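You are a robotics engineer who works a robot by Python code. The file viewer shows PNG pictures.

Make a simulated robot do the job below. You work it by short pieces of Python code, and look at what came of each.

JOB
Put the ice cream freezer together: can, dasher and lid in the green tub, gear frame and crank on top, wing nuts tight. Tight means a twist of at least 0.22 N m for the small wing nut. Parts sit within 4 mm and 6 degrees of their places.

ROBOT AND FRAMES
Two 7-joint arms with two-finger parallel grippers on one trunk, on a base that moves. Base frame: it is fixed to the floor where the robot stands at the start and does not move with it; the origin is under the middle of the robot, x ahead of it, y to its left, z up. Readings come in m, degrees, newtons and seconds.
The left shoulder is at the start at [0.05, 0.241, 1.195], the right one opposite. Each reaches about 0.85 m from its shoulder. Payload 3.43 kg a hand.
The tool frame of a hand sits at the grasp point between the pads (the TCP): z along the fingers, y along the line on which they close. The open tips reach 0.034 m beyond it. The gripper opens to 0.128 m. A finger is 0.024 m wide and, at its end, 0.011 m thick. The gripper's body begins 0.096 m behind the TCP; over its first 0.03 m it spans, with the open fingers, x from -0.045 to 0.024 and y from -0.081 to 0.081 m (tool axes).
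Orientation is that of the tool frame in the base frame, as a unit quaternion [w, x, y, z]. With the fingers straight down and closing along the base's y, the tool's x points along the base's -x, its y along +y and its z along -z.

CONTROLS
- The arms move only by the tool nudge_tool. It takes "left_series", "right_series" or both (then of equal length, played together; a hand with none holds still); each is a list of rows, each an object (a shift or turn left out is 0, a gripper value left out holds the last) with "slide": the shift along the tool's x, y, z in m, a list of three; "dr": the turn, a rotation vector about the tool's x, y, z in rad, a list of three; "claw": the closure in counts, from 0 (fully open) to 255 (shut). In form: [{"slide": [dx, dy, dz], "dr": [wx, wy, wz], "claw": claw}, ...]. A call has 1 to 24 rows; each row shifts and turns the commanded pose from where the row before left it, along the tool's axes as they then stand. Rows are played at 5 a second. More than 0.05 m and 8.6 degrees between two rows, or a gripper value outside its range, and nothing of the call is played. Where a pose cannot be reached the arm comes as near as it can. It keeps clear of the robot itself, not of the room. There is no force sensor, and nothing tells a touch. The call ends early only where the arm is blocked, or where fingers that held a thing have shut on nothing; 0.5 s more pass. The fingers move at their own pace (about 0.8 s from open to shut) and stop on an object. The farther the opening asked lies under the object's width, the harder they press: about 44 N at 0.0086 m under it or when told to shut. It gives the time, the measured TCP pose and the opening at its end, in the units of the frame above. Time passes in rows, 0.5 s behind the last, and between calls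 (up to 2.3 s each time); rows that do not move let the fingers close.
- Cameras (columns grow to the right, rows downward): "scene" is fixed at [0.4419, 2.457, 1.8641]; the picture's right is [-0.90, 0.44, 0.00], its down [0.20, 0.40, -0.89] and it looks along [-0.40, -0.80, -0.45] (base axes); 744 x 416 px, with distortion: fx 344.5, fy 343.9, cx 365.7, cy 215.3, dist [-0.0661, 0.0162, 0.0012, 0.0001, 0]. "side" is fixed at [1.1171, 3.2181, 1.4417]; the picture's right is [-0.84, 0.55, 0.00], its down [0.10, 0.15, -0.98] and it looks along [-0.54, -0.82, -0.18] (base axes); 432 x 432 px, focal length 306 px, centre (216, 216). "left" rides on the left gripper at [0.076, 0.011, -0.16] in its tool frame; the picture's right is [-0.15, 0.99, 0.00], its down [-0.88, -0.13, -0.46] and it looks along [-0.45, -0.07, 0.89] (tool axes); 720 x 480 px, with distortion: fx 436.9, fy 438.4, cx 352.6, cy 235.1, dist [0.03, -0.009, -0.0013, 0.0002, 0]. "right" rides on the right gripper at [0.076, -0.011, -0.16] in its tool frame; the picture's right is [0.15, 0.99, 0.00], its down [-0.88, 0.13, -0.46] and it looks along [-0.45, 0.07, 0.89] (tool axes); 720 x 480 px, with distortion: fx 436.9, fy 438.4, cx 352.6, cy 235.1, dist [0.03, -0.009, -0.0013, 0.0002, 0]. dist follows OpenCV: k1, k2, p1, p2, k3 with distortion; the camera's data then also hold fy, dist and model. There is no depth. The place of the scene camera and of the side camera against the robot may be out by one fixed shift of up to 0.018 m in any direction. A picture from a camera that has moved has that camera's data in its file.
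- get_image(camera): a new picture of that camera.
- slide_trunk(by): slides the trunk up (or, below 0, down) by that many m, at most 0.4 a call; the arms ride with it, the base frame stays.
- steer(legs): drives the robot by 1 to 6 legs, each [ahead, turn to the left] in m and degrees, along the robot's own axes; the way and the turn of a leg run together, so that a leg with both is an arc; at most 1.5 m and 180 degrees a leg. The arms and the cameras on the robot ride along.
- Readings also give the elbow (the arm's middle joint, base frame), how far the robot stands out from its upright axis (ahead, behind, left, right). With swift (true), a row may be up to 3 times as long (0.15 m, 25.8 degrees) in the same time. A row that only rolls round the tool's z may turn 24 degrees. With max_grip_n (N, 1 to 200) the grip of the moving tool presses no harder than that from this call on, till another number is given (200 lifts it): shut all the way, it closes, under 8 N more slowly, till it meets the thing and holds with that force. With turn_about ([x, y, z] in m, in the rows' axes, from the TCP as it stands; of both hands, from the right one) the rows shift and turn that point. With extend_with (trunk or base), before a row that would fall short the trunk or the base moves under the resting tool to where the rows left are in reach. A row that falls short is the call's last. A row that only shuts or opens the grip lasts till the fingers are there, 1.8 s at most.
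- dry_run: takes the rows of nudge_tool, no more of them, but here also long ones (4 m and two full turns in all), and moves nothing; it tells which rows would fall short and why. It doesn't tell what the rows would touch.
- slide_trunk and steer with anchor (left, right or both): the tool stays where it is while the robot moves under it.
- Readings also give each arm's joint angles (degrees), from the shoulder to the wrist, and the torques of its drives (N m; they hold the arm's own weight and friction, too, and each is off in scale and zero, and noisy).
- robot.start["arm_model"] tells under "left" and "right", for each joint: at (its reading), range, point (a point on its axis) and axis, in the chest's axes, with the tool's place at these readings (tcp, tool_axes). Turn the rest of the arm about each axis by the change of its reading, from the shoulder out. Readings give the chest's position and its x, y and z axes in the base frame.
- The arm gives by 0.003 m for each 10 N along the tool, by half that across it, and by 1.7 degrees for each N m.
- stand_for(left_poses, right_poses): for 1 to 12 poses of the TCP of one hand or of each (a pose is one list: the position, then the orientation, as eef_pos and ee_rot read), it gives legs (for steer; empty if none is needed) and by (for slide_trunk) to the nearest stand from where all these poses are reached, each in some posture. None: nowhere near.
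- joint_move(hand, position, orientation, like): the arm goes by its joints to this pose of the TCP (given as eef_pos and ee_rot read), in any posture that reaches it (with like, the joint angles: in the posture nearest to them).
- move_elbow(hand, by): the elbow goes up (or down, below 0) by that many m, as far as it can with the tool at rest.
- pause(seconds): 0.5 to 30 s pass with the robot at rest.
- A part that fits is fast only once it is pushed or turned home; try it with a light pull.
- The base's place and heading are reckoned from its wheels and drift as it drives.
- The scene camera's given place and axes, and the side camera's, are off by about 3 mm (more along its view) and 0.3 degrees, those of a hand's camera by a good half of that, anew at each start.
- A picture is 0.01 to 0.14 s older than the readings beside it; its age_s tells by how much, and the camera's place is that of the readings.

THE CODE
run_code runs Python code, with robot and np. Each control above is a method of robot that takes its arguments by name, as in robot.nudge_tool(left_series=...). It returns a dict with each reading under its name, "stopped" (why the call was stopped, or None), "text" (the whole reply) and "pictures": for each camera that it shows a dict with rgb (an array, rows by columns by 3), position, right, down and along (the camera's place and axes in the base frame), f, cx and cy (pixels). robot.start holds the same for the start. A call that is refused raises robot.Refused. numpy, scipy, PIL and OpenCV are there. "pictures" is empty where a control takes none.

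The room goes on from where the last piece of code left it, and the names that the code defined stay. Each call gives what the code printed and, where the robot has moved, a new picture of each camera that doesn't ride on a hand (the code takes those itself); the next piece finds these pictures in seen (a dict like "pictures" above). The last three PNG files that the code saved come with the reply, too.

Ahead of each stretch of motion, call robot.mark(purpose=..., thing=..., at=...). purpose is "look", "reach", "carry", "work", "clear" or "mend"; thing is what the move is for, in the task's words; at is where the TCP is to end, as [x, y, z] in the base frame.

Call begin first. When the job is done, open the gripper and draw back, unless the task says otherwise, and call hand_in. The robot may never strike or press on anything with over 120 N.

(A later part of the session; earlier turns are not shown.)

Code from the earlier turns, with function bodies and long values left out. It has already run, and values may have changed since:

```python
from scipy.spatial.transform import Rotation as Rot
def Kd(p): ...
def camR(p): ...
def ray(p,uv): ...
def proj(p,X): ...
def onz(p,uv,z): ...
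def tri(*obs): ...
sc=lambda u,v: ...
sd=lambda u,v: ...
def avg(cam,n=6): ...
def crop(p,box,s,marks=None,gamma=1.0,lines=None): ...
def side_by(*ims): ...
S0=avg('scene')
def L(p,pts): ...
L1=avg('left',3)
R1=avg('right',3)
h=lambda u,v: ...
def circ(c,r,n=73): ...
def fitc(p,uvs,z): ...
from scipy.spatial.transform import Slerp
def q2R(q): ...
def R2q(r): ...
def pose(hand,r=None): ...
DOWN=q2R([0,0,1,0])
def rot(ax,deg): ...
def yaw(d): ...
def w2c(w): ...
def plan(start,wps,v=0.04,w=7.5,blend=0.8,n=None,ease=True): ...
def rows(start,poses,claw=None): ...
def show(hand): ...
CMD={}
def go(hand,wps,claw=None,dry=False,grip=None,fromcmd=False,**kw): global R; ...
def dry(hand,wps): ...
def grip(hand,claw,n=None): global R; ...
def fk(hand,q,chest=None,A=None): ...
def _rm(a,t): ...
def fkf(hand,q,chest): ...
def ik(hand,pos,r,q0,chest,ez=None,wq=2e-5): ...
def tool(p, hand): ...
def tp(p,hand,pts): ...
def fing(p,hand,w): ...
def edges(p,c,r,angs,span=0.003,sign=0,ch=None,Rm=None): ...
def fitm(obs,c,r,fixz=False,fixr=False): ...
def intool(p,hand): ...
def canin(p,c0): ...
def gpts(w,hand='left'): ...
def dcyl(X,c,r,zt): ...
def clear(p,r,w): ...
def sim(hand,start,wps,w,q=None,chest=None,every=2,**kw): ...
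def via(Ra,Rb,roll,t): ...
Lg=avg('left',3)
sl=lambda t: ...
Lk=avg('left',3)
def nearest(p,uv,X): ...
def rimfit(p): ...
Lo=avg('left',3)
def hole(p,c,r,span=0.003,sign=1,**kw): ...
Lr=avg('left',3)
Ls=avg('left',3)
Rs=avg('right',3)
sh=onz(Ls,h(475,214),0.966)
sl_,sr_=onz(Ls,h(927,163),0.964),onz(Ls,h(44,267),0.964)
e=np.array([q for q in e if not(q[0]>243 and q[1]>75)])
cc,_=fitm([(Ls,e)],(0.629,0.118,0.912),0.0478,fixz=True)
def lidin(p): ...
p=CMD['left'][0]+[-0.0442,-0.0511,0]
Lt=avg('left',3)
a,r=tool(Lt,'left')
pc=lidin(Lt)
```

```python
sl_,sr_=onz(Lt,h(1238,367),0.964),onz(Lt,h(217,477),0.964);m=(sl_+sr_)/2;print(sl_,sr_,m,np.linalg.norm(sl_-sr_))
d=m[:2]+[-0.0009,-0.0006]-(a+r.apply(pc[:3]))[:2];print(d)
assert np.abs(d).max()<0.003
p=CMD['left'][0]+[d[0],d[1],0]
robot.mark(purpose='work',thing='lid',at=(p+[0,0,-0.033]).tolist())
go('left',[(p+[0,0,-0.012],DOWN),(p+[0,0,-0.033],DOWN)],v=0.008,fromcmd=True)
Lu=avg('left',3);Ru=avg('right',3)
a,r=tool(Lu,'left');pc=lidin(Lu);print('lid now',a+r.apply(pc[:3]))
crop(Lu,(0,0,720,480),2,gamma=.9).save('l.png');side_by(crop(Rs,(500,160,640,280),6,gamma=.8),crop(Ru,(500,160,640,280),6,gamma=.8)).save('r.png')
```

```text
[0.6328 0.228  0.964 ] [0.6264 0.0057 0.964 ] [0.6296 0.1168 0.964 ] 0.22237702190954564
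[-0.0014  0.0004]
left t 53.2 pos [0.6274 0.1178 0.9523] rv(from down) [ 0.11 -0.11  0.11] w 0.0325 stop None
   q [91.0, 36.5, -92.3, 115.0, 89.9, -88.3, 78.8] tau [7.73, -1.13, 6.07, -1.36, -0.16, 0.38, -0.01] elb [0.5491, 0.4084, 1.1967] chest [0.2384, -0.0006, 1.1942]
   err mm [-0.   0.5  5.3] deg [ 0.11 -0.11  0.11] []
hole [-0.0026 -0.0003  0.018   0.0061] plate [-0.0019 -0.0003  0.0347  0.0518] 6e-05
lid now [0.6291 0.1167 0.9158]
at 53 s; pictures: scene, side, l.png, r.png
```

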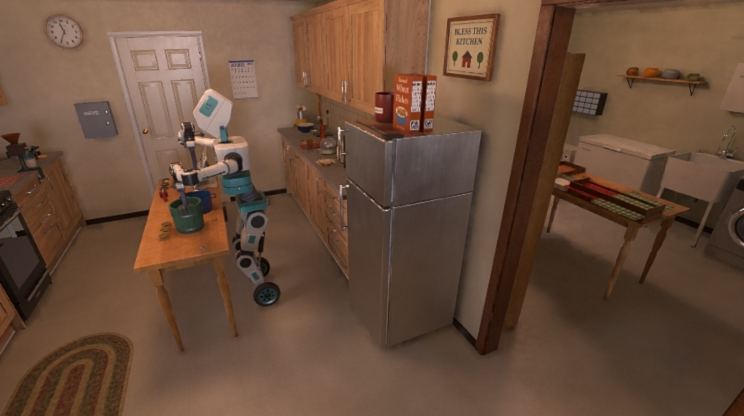

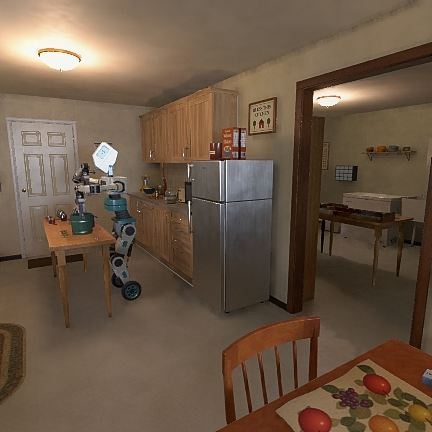

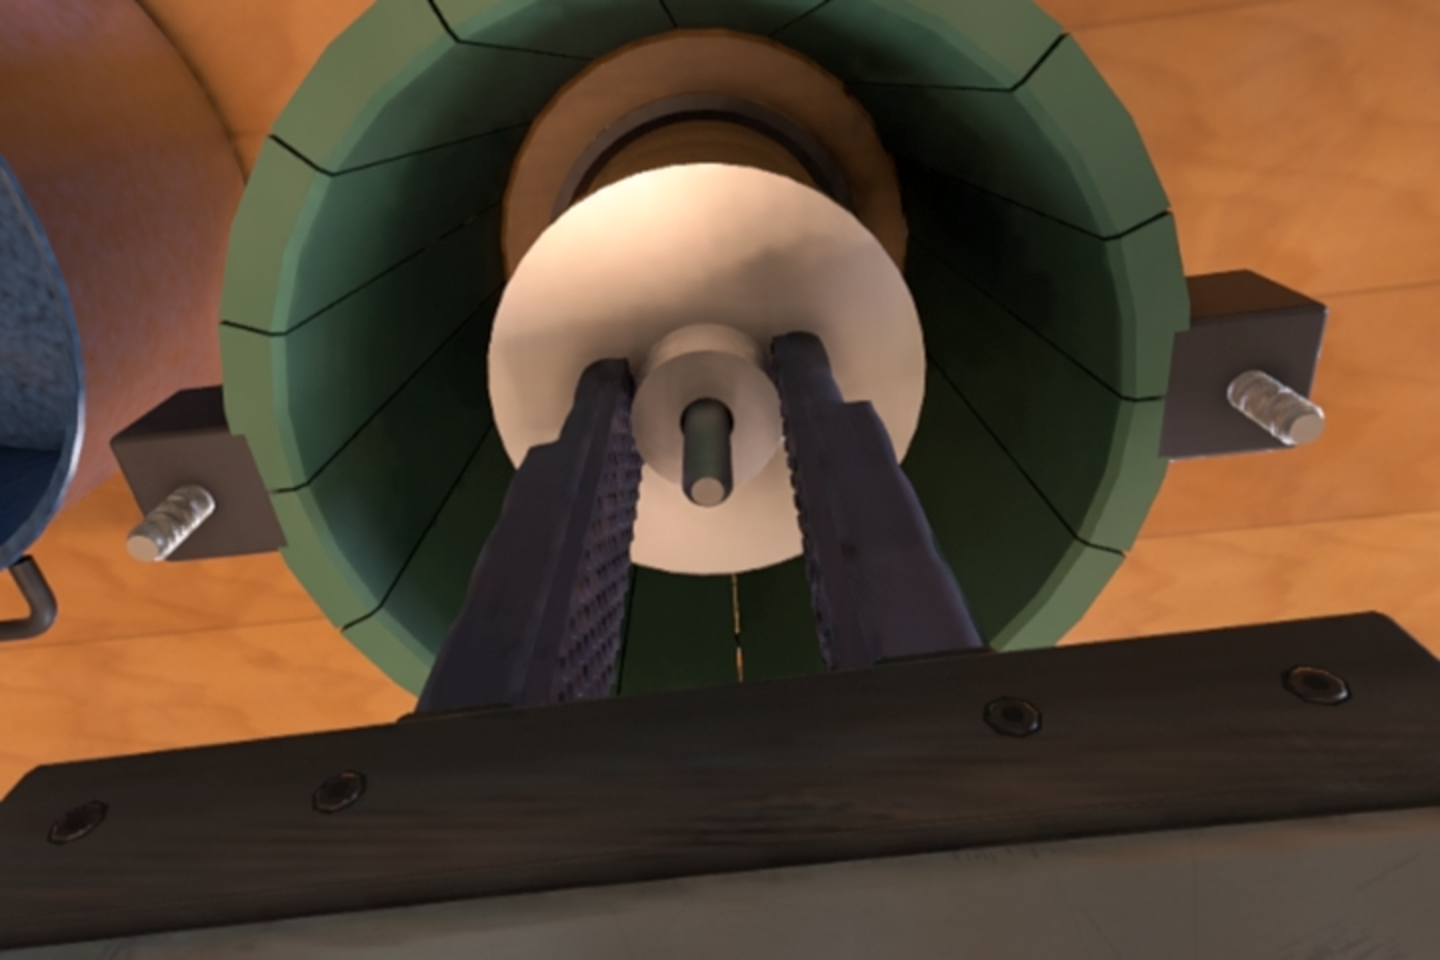

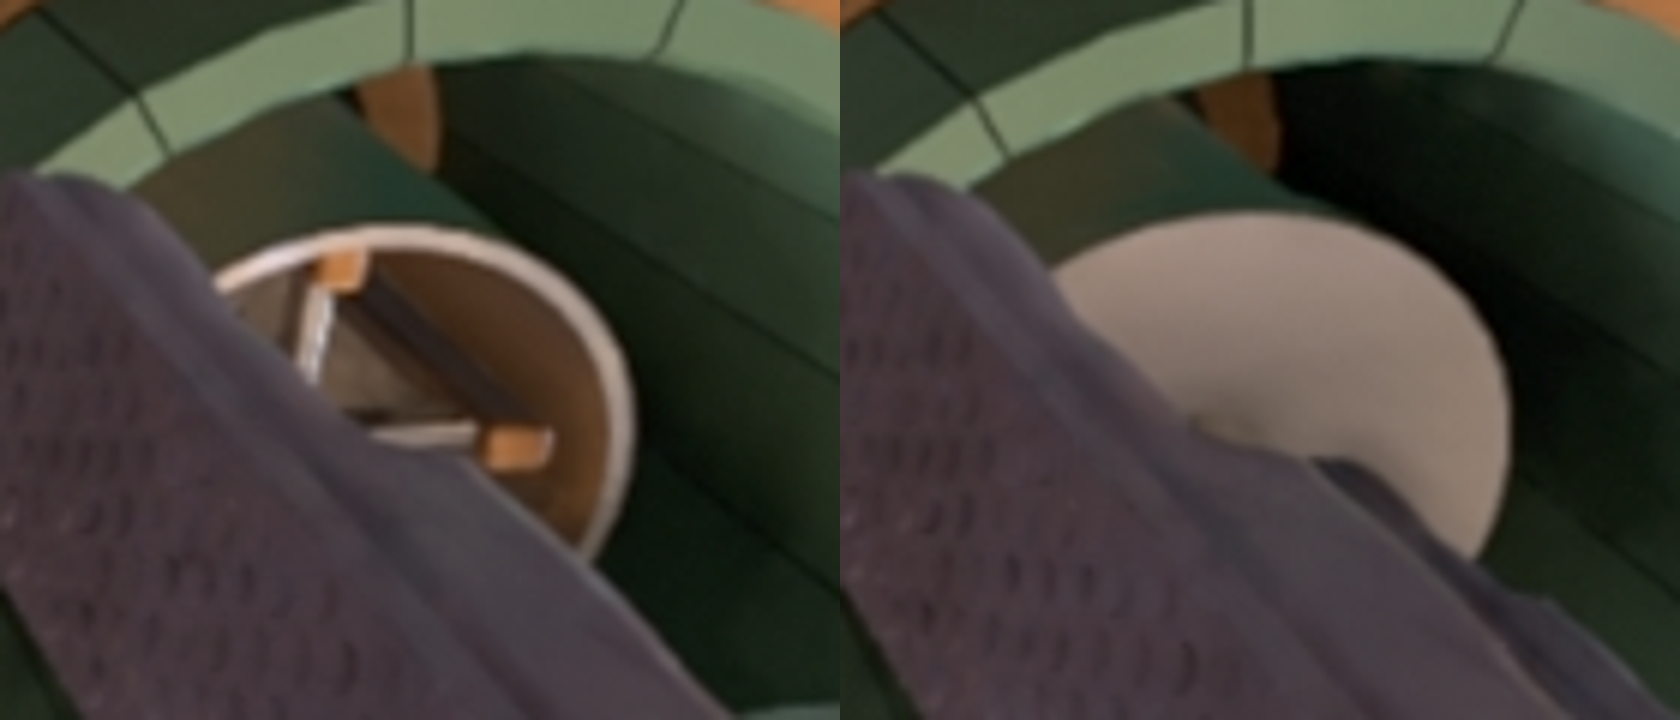

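```python
def rfit(p,r,z):
    e=edges(p,(0.627,0.123,z),r,range(60,240,4),span=0.004,sign=-1);e=np.array([q for q in e if (q[1]-205)<(q[0]-537)*0.74-3])
    return fitm([(p,e)],(0.627,0.123,z),r,fixz=True,fixr=True)
print(rfit(Rs,0.0478,0.912),Rs['position'],Ru['position'])
for z in (0.913,0.915,0.917,0.921):print(rfit(Ru,0.0518,z))
def shaft_up(p):
    T=intool(p,'left');g=p['rgb'].astype(float).mean(2)[235:258,343:365]
    c0=onz(T,h(708,491),-0.015);c,_=hole(T,c0,0.003,span=0.0012,sign=-1,fixz=True);return proj(T,c[:3])[0]
print(shaft_up(Lu))
go('left',[(CMD['left'][0]+[0,0,-0.005],DOWN)],v=0.0025,fromcmd=True,ease=False)
Lv=avg('left',3);Rv=avg('right',3)
a,r=tool(Lv,'left');pc=lidin(Lv);print('lid now',a+r.apply(pc[:3]),shaft_up(Lv))
side_by(crop(Lu,(230,20,480,300),3.5),crop(Lv,(230,20,480,300),3.5)).save('l.png')
```

```text
(array([0.6287, 0.1236, 0.912 , 0.0478]), np.float64(0.00027)) [ 0.449  -0.1148  1.3115] [ 0.4488 -0.1137  1.3117]
(array([0.6285, 0.1263, 0.913 , 0.0518]), np.float64(0.00022))
(array([0.6279, 0.125 , 0.915 , 0.0518]), np.float64(0.00023))
(array([0.6273, 0.1237, 0.917 , 0.0518]), np.float64(0.00019))
(array([0.626 , 0.121 , 0.921 , 0.0518]), np.float64(0.00011))
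[353.3323 244.9317]
left t 53.8 pos [0.6273 0.1177 0.9523] rv(from down) [ 0.11 -0.34  0.34] w 0.0325 stop None
   q [90.9, 36.5, -92.2, 115.2, 89.6, -88.2, 79.1] tau [3.92, -1.4, 2.39, -0.44, 0.04, 1.48, -0.03] elb [0.5492, 0.4072, 1.199] chest [0.2379, -0.0004, 1.1942]
   err mm [-0.1  0.4 10.3] deg [ 0.11 -0.34  0.34] []
hole [-0.0026 -0.0003  0.018   0.0061] plate [-0.0019 -0.0002  0.0347  0.0518] 6e-05
lid now [0.6294 0.1187 0.9159] [353.3375 245.2702]
at 54 s; pictures: scene, side, l.png
```

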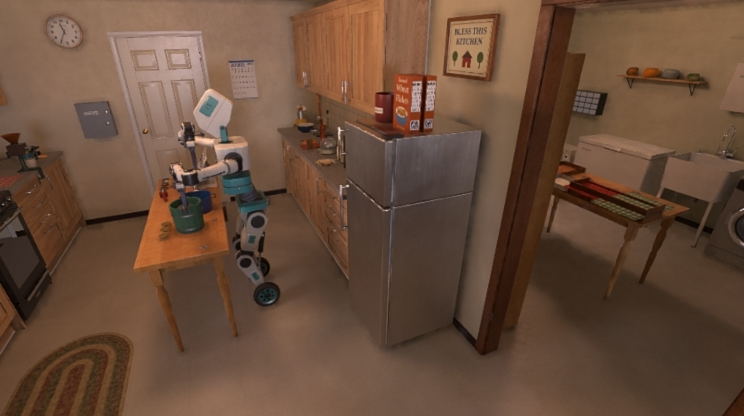

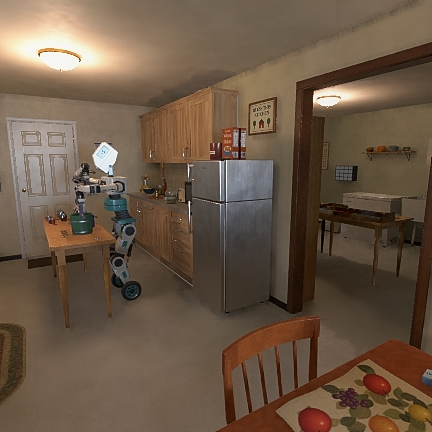

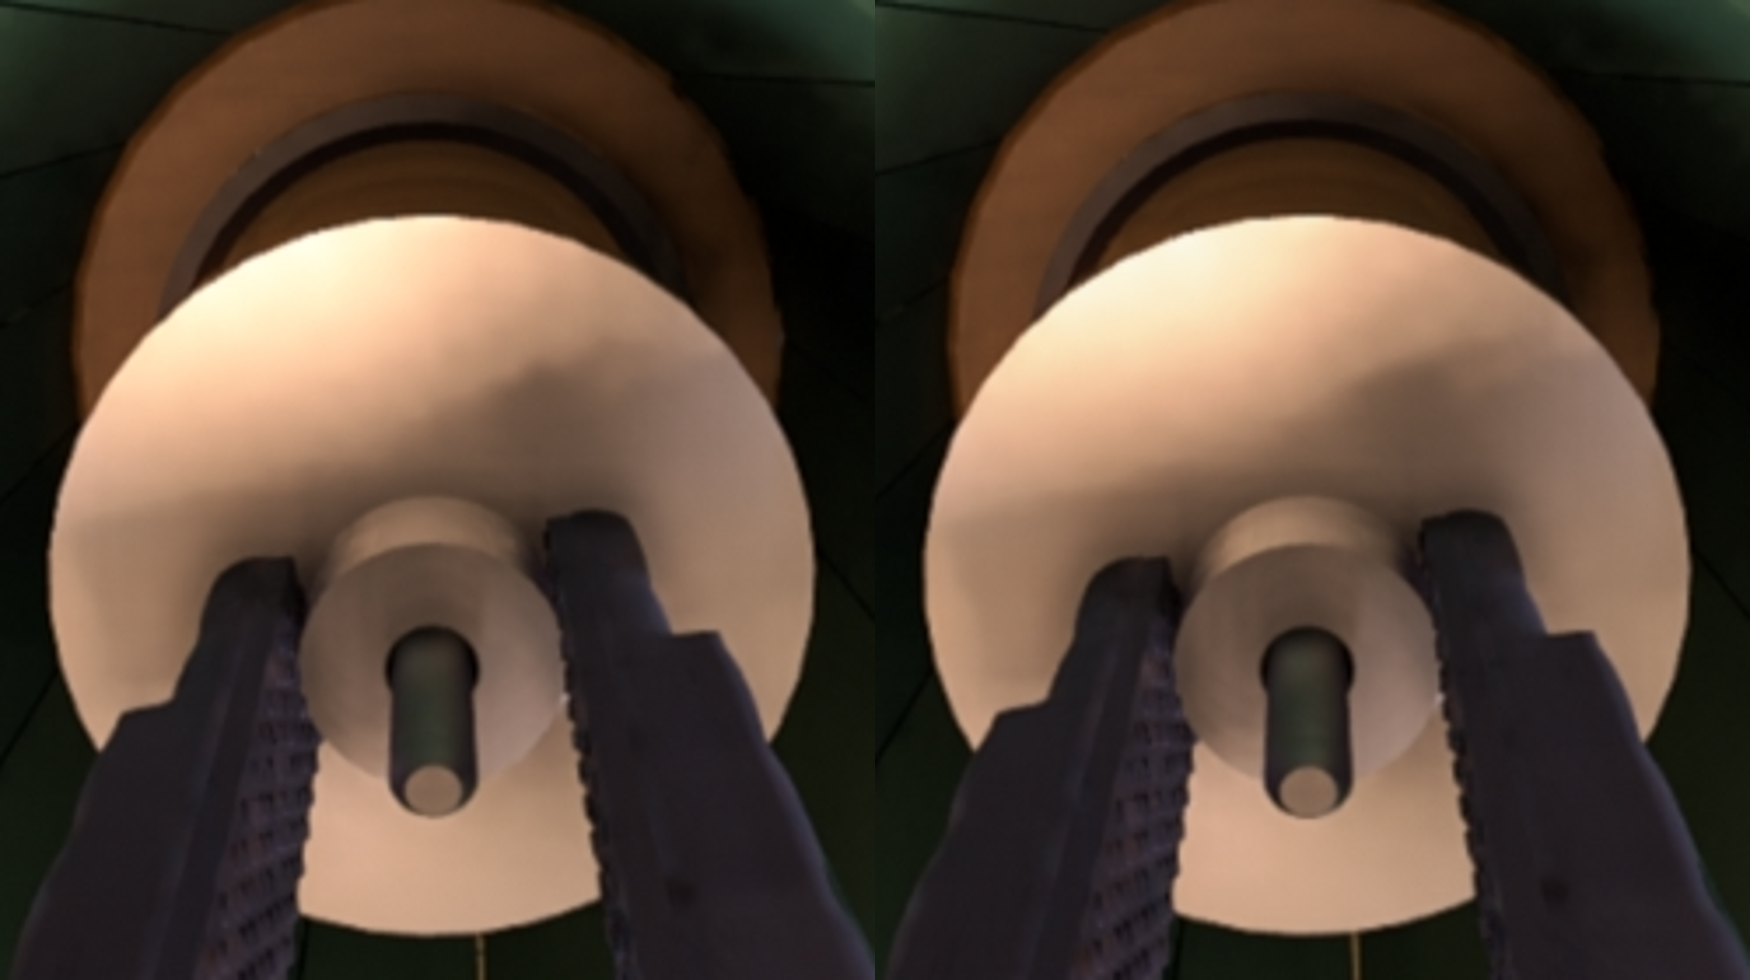

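```python
pHome=CMD['left'][0]+[0,0,0.0103]
robot.mark(purpose='work',thing='lid',at=(pHome+[0,0,0.0035]).tolist())
go('left',[(pHome+[0,0,0.0035],DOWN)],v=0.005,fromcmd=True,ease=False)
Lw=avg('left',3);Rw=avg('right',3)
a,r=tool(Lw,'left');pc=lidin(Lw);print('lid now',a+r.apply(pc[:3]))
side_by(crop(Lv,(230,20,480,300),3.5,gamma=.8),crop(Lw,(230,20,480,300),3.5,gamma=.8)).save('l.png')
```

```text
left t 54.9 pos [0.6288 0.1184 0.9556] rv(from down) [ 0.   -0.11  0.11] w 0.0325 stop None
   q [91.2, 36.6, -91.7, 115.2, 90.4, -88.6, 78.7] tau [10.28, 0.27, 9.81, -1.21, -0.06, -0.04, 0.05] elb [0.5488, 0.4092, 1.1967] chest [0.2371, -0.0007, 1.1934]
   err mm [ 1.4  1.1 -0.2] deg [ 0.   -0.11  0.11] []
hole [-0.0025 -0.0003  0.018   0.006 ] plate [-0.0018 -0.0002  0.0347  0.0518] 7e-05
lid now [0.6287 0.1169 0.9189]
at 55 s; pictures: scene, side, l.png
```

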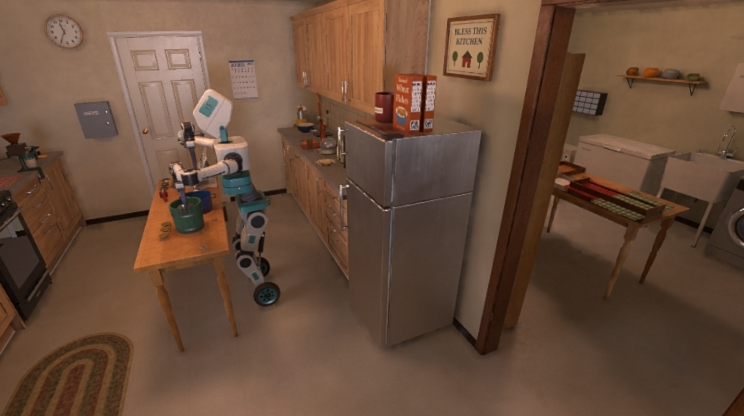

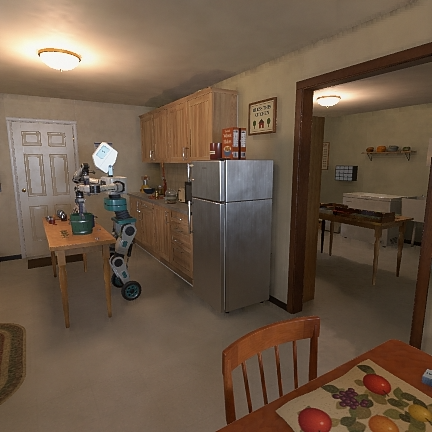

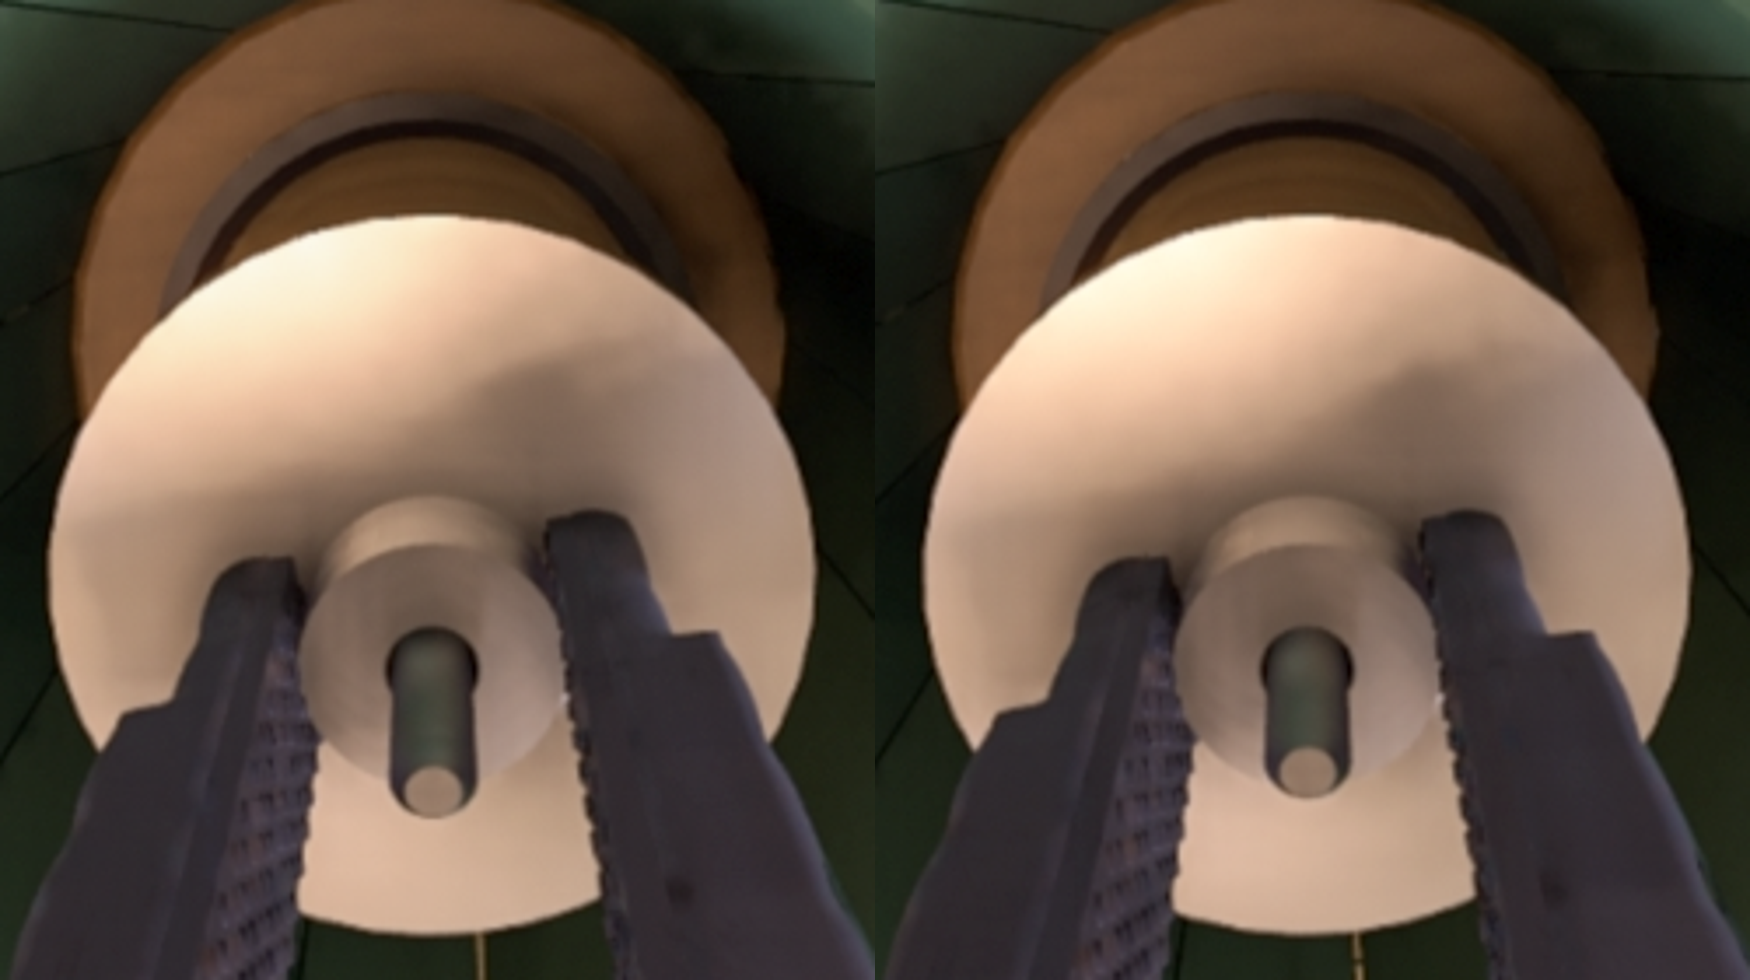

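```python
robot.mark(purpose='work',thing='lid',at=pHome.tolist())
zs=[0.012,0.02,0.02,0.012,0.006,0.002,-0.002,-0.007,-0.011,-0.014]
ps=[(pHome+[0,0,z],DOWN) for z in zs]
R=robot.nudge_tool(left_series=rows(CMD['left'],ps));CMD['left']=ps[-1];show('left')
Lx=avg('left',2);a,r=tool(Lx,'left');pc=lidin(Lx);print('lid now',a+r.apply(pc[:3]))
assert R['stopped'] is None
go('left',[(pHome+[0,0,0.0025],DOWN)],v=0.006,fromcmd=True,ease=False)
Ly=avg('left',2);a,r=tool(Ly,'left');pc=lidin(Ly);print('lid now',a+r.apply(pc[:3]))
side_by(crop(Lx,(230,20,480,300),3.5,gamma=.8),crop(Ly,(230,20,480,300),3.5,gamma=.8)).save('l.png')
```

```text
left t 57.1 pos [0.6283 0.1164 0.9509] rv(from down) [ 0.   -0.57  0.23] w 0.0325 stop None
   q [92.0, 36.3, -93.1, 115.0, 90.3, -87.5, 79.1] tau [1.47, -1.77, -1.34, -1.96, -0.63, 1.28, -0.1] elb [0.5478, 0.4079, 1.1995] chest [0.2358, -0.0017, 1.1909]
hole [-0.0028 -0.0002  0.018   0.0062] plate [-0.0017 -0.0002  0.0346  0.0518] 7e-05
lid now [0.63   0.116  0.9156]
left t 58.1 pos [0.6271 0.1179 0.9546] rv(from down) [ 0.   -0.11  0.11] w 0.0325 stop None
   q [92.3, 36.7, -92.6, 115.4, 91.1, -88.1, 78.9] tau [10.4, 0.08, 9.76, -1.11, 0.0, -0.09, 0.0] elb [0.5477, 0.4066, 1.1986] chest [0.2382, -0.0006, 1.1899]
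   err mm [-0.3  0.6 -0.2] deg [ 0.   -0.11  0.11] []
hole [-0.0028 -0.0004  0.018   0.0061] plate [-0.0018 -0.0002  0.0346  0.0518] 5e-05
lid now [0.6281 0.1171 0.9193]
at 58 s; pictures: scene, side, l.png
```

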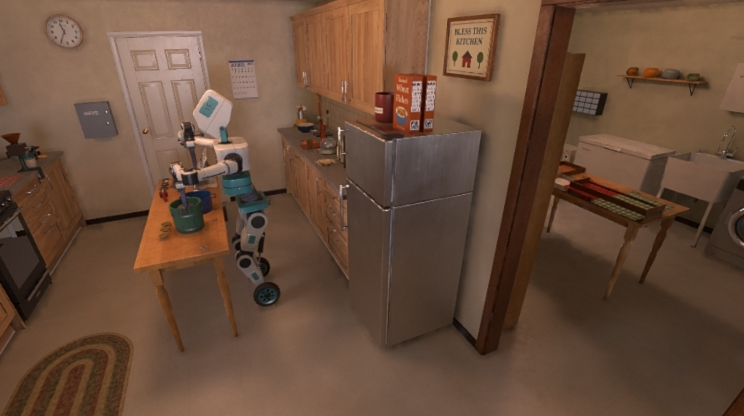

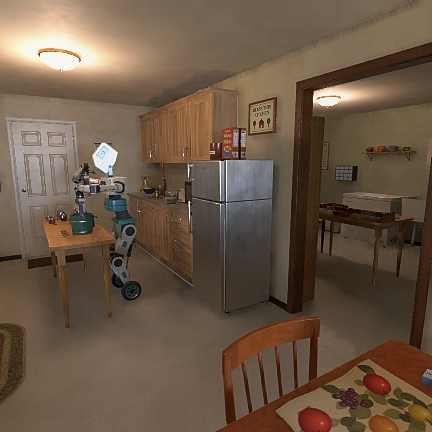

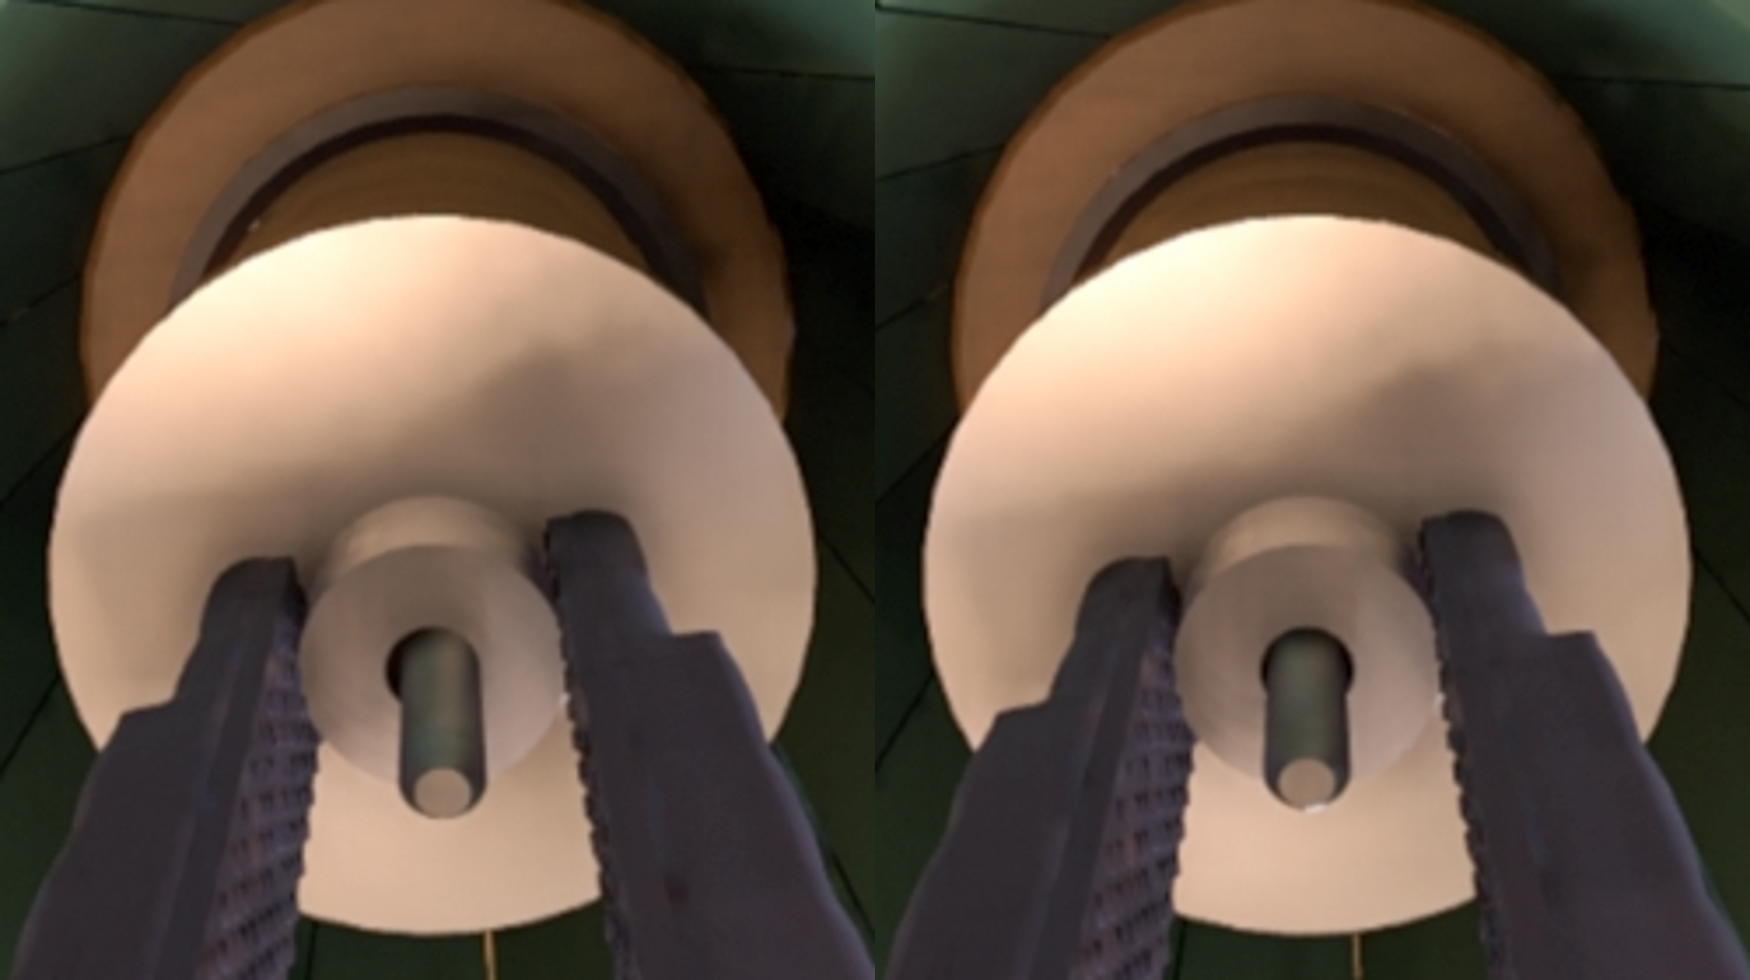

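```python
k=lambda u,v:((u-960)/6-.5,v/6-.5)
g=lambda u,v:(290+(u-750)/7-.5,260+v/7-.5)
print('hole near',tri((Lk,k(1445,780)),(Lg,g(1441,174)),(Lo,h(21,116))))
print('hole far',onz(Lk,k(1088,404),0.767))
print('spindle base',tri((Lk,k(1160,480)),(Lg,g(1560,497))))
for z in (0.83,0.84,0.85):print('spindle top',onz(Lk,k(1096,418),z))
print('crank handle base',onz(Lk,k(1212,128),0.768),'bar',onz(Lk,k(1340,85),0.768))
print('bar in Lg',onz(Lg,g(1445,545),0.76),onz(Lg,g(1185,541),0.76))
print('jar',onz(Lk,k(1615,250),0.76),onz(Lg,g(1045,398),0.76))
print('rack knob',tri((Lk,h(350,8)),(R1,h(20,222))))
print('card corner',onz(Lk,h(328,38),0.76))
s2=lambda u,v:(145+u/16-.5,160+v/16-.5)
d2=lambda u,v:(38+(u-960)/18-.5,200+v/18-.5)
for n,uv in dict(j1=(570,480),j2=(585,340),bar0=(395,432),bar1=(495,418)).items():print(n,onz(S0,s2(*uv),0.76))
```

```text
hole near (array([ 0.8032, -0.4491,  0.7663]), [array([-0.3,  0.4]), array([-0.5, -1. ]), array([-0.9, -1.2])])
hole far [ 0.8421 -0.6693  0.767 ]
spindle base (array([ 0.8228, -0.5621,  0.8007]), [array([-0.7, -0.1]), array([-0.5, -0.3])])
spindle top [ 0.8194 -0.5451  0.83  ]
spindle top [ 0.8158 -0.5267  0.84  ]
spindle top [ 0.8123 -0.5082  0.85  ]
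crank handle base [ 0.7747 -0.7698  0.768 ] bar [ 0.735  -0.7598  0.768 ]
bar in Lg [ 0.7899 -0.7642  0.76  ] [ 0.7162 -0.7527  0.76  ]
jar [ 0.6929 -0.6313  0.76  ] [ 0.6989 -0.6121  0.76  ]
rack knob (array([ 0.5835, -0.4271,  0.8795]), [array([1.1, 0.3]), array([-0.9,  1.2])])
card corner [ 0.5891 -0.6159  0.76  ]
j1 [ 0.6731 -0.6922  0.76  ]
j2 [ 0.6647 -0.9274  0.76  ]
bar0 [ 0.7631 -0.8176  0.76  ]
bar1 [ 0.7117 -0.8146  0.76  ]
at 58 s; pictures: none, as the robot has not moved
```

```python
def go2(Wl,Wr,cl=None,cr=None,dry=False,kl={},kr={}):
    global R
    n=max(len(plan(CMD['left'],Wl,**kl)),len(plan(CMD['right'],Wr,**kr)))
    pl=plan(CMD['left'],Wl,n=n,**kl);pr=plan(CMD['right'],Wr,n=n,**kr)
    a=dict(left_series=rows(CMD['left'],pl,cl),right_series=rows(CMD['right'],pr,cr))
    if dry:
        t=robot.dry_run(**a)['text'];print(n,t);return t
    R=robot.nudge_tool(**a);CMD['left']=pl[-1];CMD['right']=pr[-1]
    for hd in ('left','right'):
        show(hd);print('   err mm',((pose(hd)[0]-CMD[hd][0])*1000).round(1),np.degrees((pose(hd)[1]*CMD[hd][1].inv()).as_rotvec()).round(2))
d=onz(L1,h(587,266),0.777)-onz(L1,h(565,208),0.777);azN=np.degrees(np.arctan2(d[1],d[0]));print('nutL az',azN,np.linalg.norm(d))
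CMD['right']=(pose('right')[0],yaw(-0.1))
RF=rot('z',10)*rot('y',-20)*DOWN
FC=np.array([0.823,-0.559,0.80])
PF=FC-0.105*RF.apply([0,0,1])
go('left',[(pHome+[0,0,-0.0008],DOWN)],v=0.002,fromcmd=True,ease=False)
robot.mark(purpose='clear',thing='lid',at=(pHome+[0,0,0.07]).tolist())
grip('left',w2c(0.06))
Lz=avg('left',2);a,r=tool(Lz,'left');pc=lidin(Lz);print('lid now',a+r.apply(pc[:3]))
Wl=[(pHome+[0,0,0.075],yaw(8)),((0.595,0.31,1.03),yaw(60)),((0.565,0.444,0.88),yaw(azN+90))]
Wr=[((0.70,-0.40,1.04),Slerp([0,1],Rot.concatenate([DOWN,RF]))(0.65)),(PF,RF)]
t=go2(Wl,Wr,dry=True)
sim('right',CMD['right'],Wr,0.1,every=4)
assert 'every row' in t
robot.mark(purpose='reach',thing='gear frame',at=(FC-0.018*RF.apply([0,0,1])).tolist())
go2(Wl,Wr,cr={4:w2c(0.105)})
R3=avg('right',3);LN=avg('left',3)
crop(R3,(0,0,720,480),2).save('r.png');crop(LN,(270,70,430,230),6).save('l.png')
```

```text
nutL az 9.105298020936576 0.03311730768832904
left t 58.8 pos [0.6276 0.1188 0.951 ] rv(from down) [ 0.   -0.23  0.11] w 0.0327 stop None
   q [92.0, 36.6, -92.8, 115.2, 90.6, -87.8, 78.8] tau [9.77, -0.78, 8.93, -1.35, -0.05, 0.06, 0.05] elb [0.5515, 0.4064, 1.2] chest [0.2382, -0.0006, 1.1902]
   err mm [ 0.2  1.5 -0.5] deg [ 0.   -0.23  0.11] []
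left t 59.6 pos [0.6275 0.1188 0.9508] rv(from down) [ 0.   -0.23  0.11] w 0.0596 stop None
   q [92.0, 36.6, -92.8, 115.2, 90.6, -87.8, 78.9] tau [9.01, -0.98, 8.38, -1.42, -0.01, 0.06, -0.05] elb [0.5515, 0.4064, 1.2] chest [0.2381, -0.0006, 1.1901]
hole [-0.003  -0.0004  0.018   0.0062] plate [-0.0021 -0.0003  0.0347  0.0518] 0.0005
lid now [0.6291 0.1183 0.9152]
17 right hand would fall short: row 13, 14, 15, 16, 17 (row 13: joint 7 at its end (1 is at the shoulder); short by 0.011 m and 1.0 degrees; another posture of the arm reaches the last pose; with extend_with the robot looks for a place from which the rows are in reach)
0 [ 0.535 -0.12   1.147] [100.  32. -60. 122. -63. 114. -82.] 0.0 elb [ 0.56 -0.39  1.25] clr [0.191 0.178 0.223 0.353]
4 [ 0.607 -0.242  1.1  ] [  90.   57.  -60.  123.  -78.  112. -115.] 0.0 elb [ 0.47 -0.49  1.2 ] clr [0.231 0.209 0.176 0.305]
8 [ 0.682 -0.369  1.052] [  80.   73.  -62.  111.  -92.   98. -149.] 0.0 elb [ 0.4  -0.53  1.19] clr [0.334 0.317 0.146 0.256]
12 [ 0.744 -0.482  0.97 ] [ 105.   77. -107.   92.  -90.   70. -171.] 0.0092 elb [ 0.38 -0.54  1.21] clr [0.442 0.425 0.204 0.174]
16 [ 0.788 -0.565  0.899] [ 111.   70. -135.   80.  -90.   45. -171.] 0.045 elb [ 0.41 -0.53  1.23] clr [0.519 0.506 0.269 0.103]
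Traceback (most recent call last):
  File "code39", line 25, in <module>
    assert 'every row' in t
           ^^^^^^^^^^^^^^^^
AssertionError
at 60 s; pictures: scene, side
```

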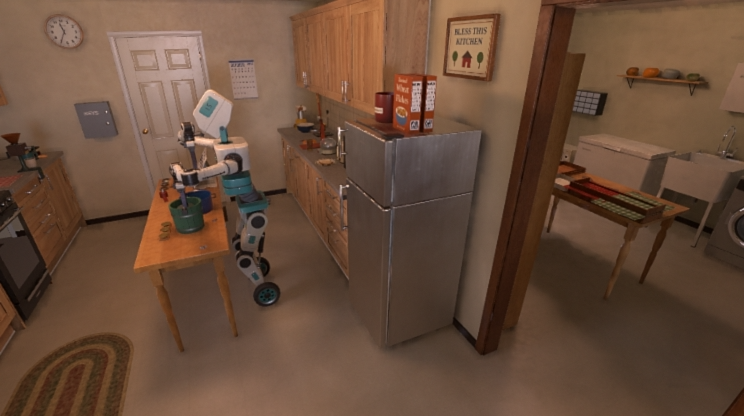

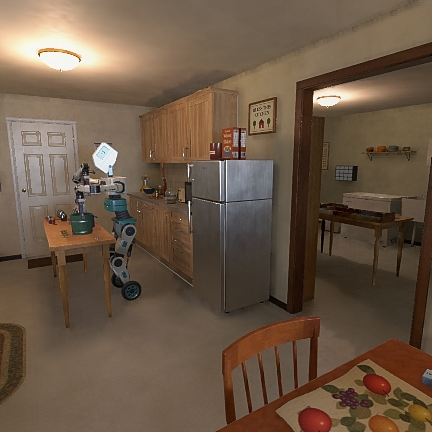

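```python
RF=rot('z',10)*rot('y',-20)*yaw(180)
PF=FC-0.105*RF.apply([0,0,1])
R0=CMD['right'][1]
Wr=[((0.62,-0.26,1.10),via(R0,RF,170,0.33)),((0.71,-0.42,1.04),via(R0,RF,170,0.67)),(PF,RF)]
t=go2(Wl,Wr,dry=True,kr=dict(w=8.2))
sim('right',CMD['right'],Wr,0.1,every=4,w=8.2)
assert 'every row' in t
robot.mark(purpose='reach',thing='gear frame',at=(FC-0.018*RF.apply([0,0,1])).tolist())
go2(Wl,Wr,cr={4:w2c(0.105)},kr=dict(w=8.2))
R3=avg('right',3);LN=avg('left',3)
crop(R3,(0,0,720,480),2).save('r.png');crop(LN,(270,70,430,230),6).save('l.png')
```

```text
23 every row is in reach
Traceback (most recent call last):
  File "code40", line 7, in <module>
    sim('right',CMD['right'],Wr,0.1,every=4,w=8.2)
    ~~~^^^^^^^^^^^^^^^^^^^^^^^^^^^^^^^^^^^^^^^^^^^
TypeError: sim() got multiple values for argument 'w'
at 60 s; pictures: scene, side
```

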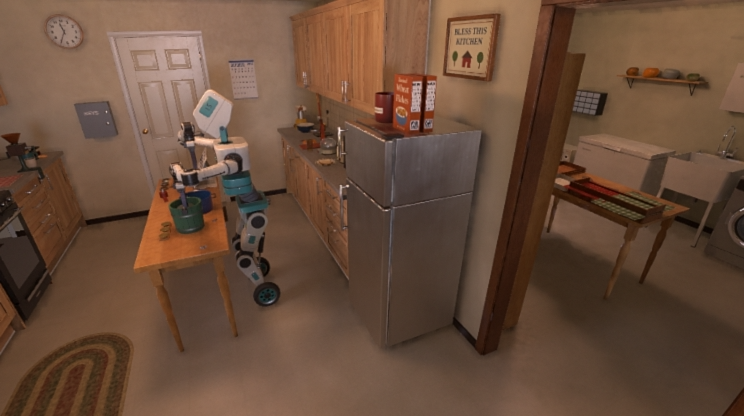

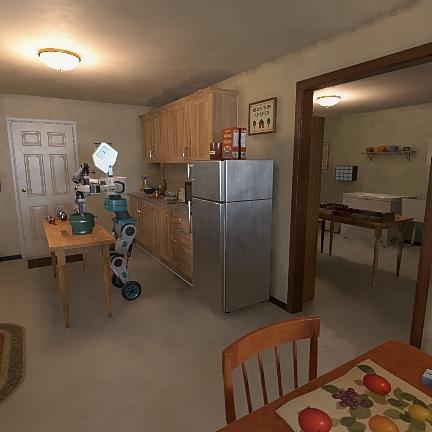

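```python
robot.mark(purpose='reach',thing='gear frame',at=(FC-0.018*RF.apply([0,0,1])).tolist())
go2(Wl,Wr,cr={4:w2c(0.105)},kr=dict(w=8.2))
R3=avg('right',3);LN=avg('left',3)
crop(R3,(0,0,720,480),2).save('r.png');crop(LN,(270,70,430,230),6).save('l.png')
```

```text
left t 64.7 pos [0.5653 0.4452 0.8808] rv(from down) [-0.   -0.26 99.17] w 0.0594 stop None
   q [81.5, 92.7, -96.7, 117.0, 83.2, -76.3, 124.3] tau [3.98, 1.07, 8.57, -0.49, -0.1, 0.02, 0.03] elb [0.2948, 0.5485, 1.1918] chest [0.2374, -0.0003, 1.1941]
   err mm [0.3 1.2 0.8] [ 0.17 -0.15  0.07]
right t 64.7 pos [ 0.7853 -0.5638  0.8982] rv(from down) [  29.5     2.73 -167.3 ] w 0.1048 stop None
   q [79.2, 68.8, -88.9, 62.4, -82.8, 61.2, -19.0] tau [11.78, 3.01, 5.89, 0.39, 0.05, -0.45, 0.08] elb [0.4169, -0.5241, 1.171] chest [0.2374, -0.0003, 1.1941]
   err mm [-2.3  1.4 -0.5] [0.05 0.   0.26]
at 65 s; pictures: scene, side, r.png, l.png
```

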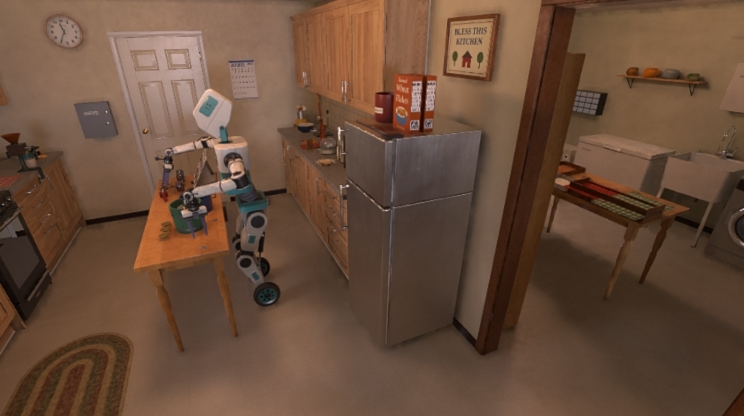

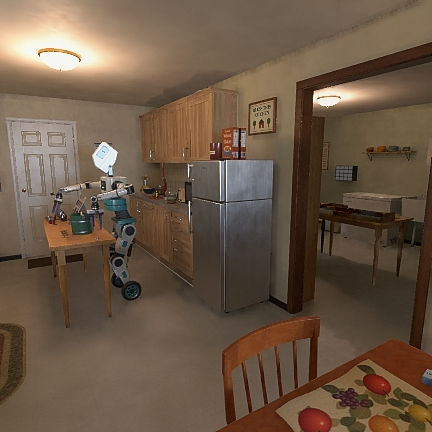

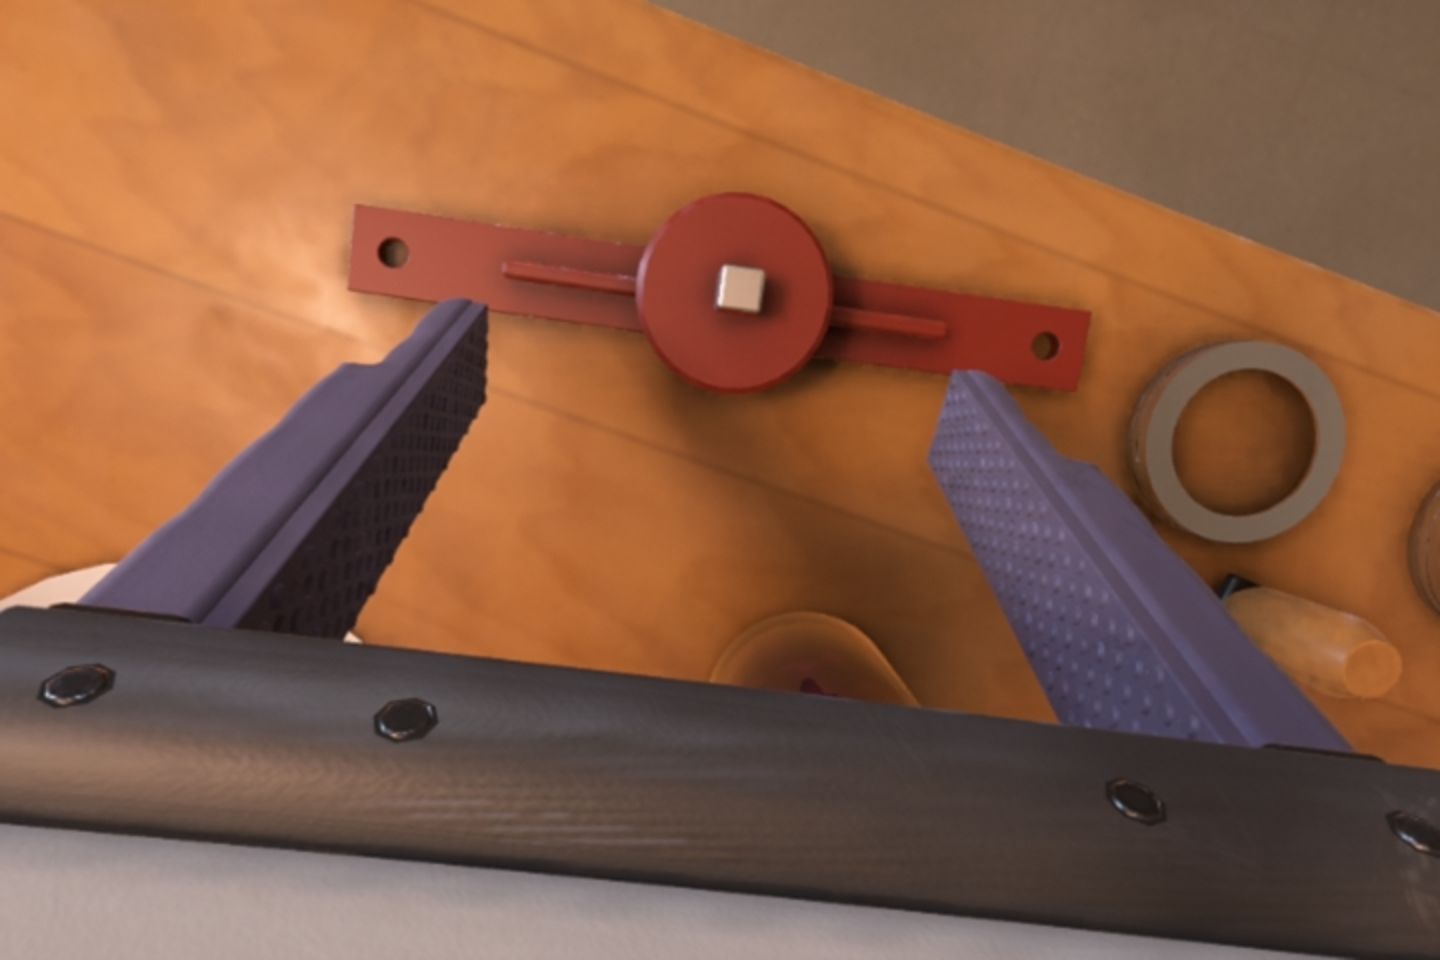

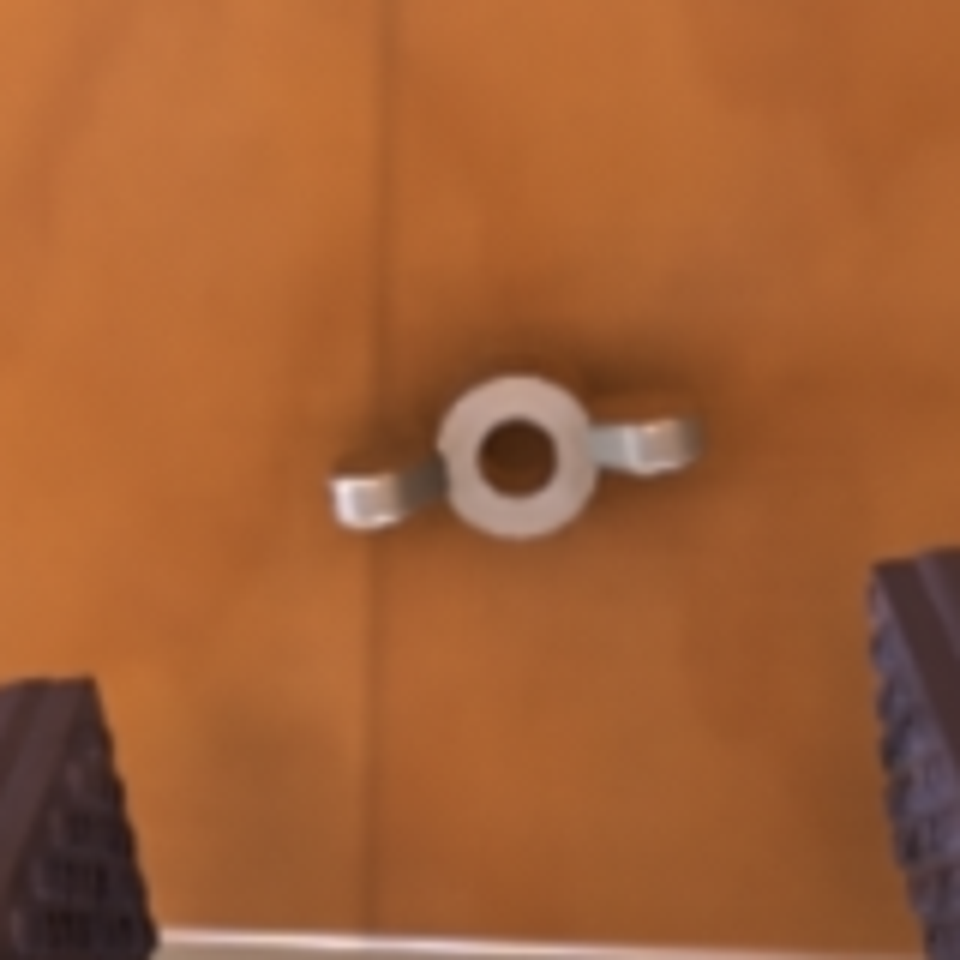

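```python
def hole2(p,uv,z,r=0.005,ch=(1,0,0),sign=1):
    c=onz(p,uv,z)
    for sp in (0.0025,0.0015):
        e=edges(p,c[:3],r,range(0,360,15),span=sp,sign=sign,ch=ch);c,s=fitm([(p,e)],c[:3],r,fixz=True);r=c[3]
    return c
H1=hole2(R3,h(393,252),0.766);H2=hole2(R3,h(1045,345),0.766);print(H1,H2,np.linalg.norm(H1[:2]-H2[:2]),(H1+H2)/2,np.degrees(np.arctan2(*(H1-H2)[[1,0]])))
for z in (0.80,0.81):print(fitc(R3,[h(*q) for q in [(636,290),(735,192),(833,295),(733,394)]],z))
print('spindle top',tri((R3,h(742,288)),(Lk,k(1096,418))))
print([onz(R3,h(*q),0.823) for q in [(721,264),(767,270),(762,312),(716,306)]])
print('rib',tri((R3,h(504,269)),(Lk,k(1362,692))))
print('jar',fitc(R3,[h(*q) for q in [(712,680),(745,632),(805,611),(860,630)]],0.76))
for z in (0.82,0.83,0.84,0.85):print('handle top',onz(R3,h(1373,669),z))
print('bar end',onz(R3,h(1230,575),0.766))
a,r=tool(R3,'right');print(a,pose('right')[0],CMD['right'][0])
crop(R3,(160,70,720,380),3,lines=fing(R3,'right',0.1048)).save('r.png')
```

```text
[ 0.8048 -0.4537  0.766   0.005 ] [ 0.8453 -0.6767  0.766   0.0049] 0.22663892171231664 [ 0.8251 -0.5652  0.766   0.0049] 100.3002760127094
(array([ 0.8249, -0.5651,  0.0302]), np.float64(0.0))
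(array([ 0.824 , -0.5646,  0.0291]), np.float64(0.0))
spindle top (array([ 0.8244, -0.5655,  0.8189]), [array([-0.4,  2. ]), array([-0.7,  0.3])])
[array([ 0.8295, -0.5575,  0.823 ]), array([ 0.832 , -0.5703,  0.823 ]), array([ 0.8207, -0.5726,  0.823 ]), array([ 0.8182, -0.5597,  0.823 ])]
rib (array([ 0.8105, -0.4908,  0.7702]), [array([-0.1,  1.1]), array([-0.4,  0.2])])
jar (array([ 0.6945, -0.6382,  0.0349]), np.float64(0.0001))
handle top [ 0.7769 -0.7863  0.82  ]
handle top [ 0.7778 -0.7769  0.83  ]
handle top [ 0.7787 -0.7676  0.84  ]
handle top [ 0.7796 -0.7582  0.85  ]
bar end [ 0.7889 -0.7716  0.766 ]
[ 0.7853 -0.5637  0.8959] [ 0.7853 -0.5638  0.8982] [ 0.7876 -0.5652  0.8987]
at 65 s; pictures: r.png
```

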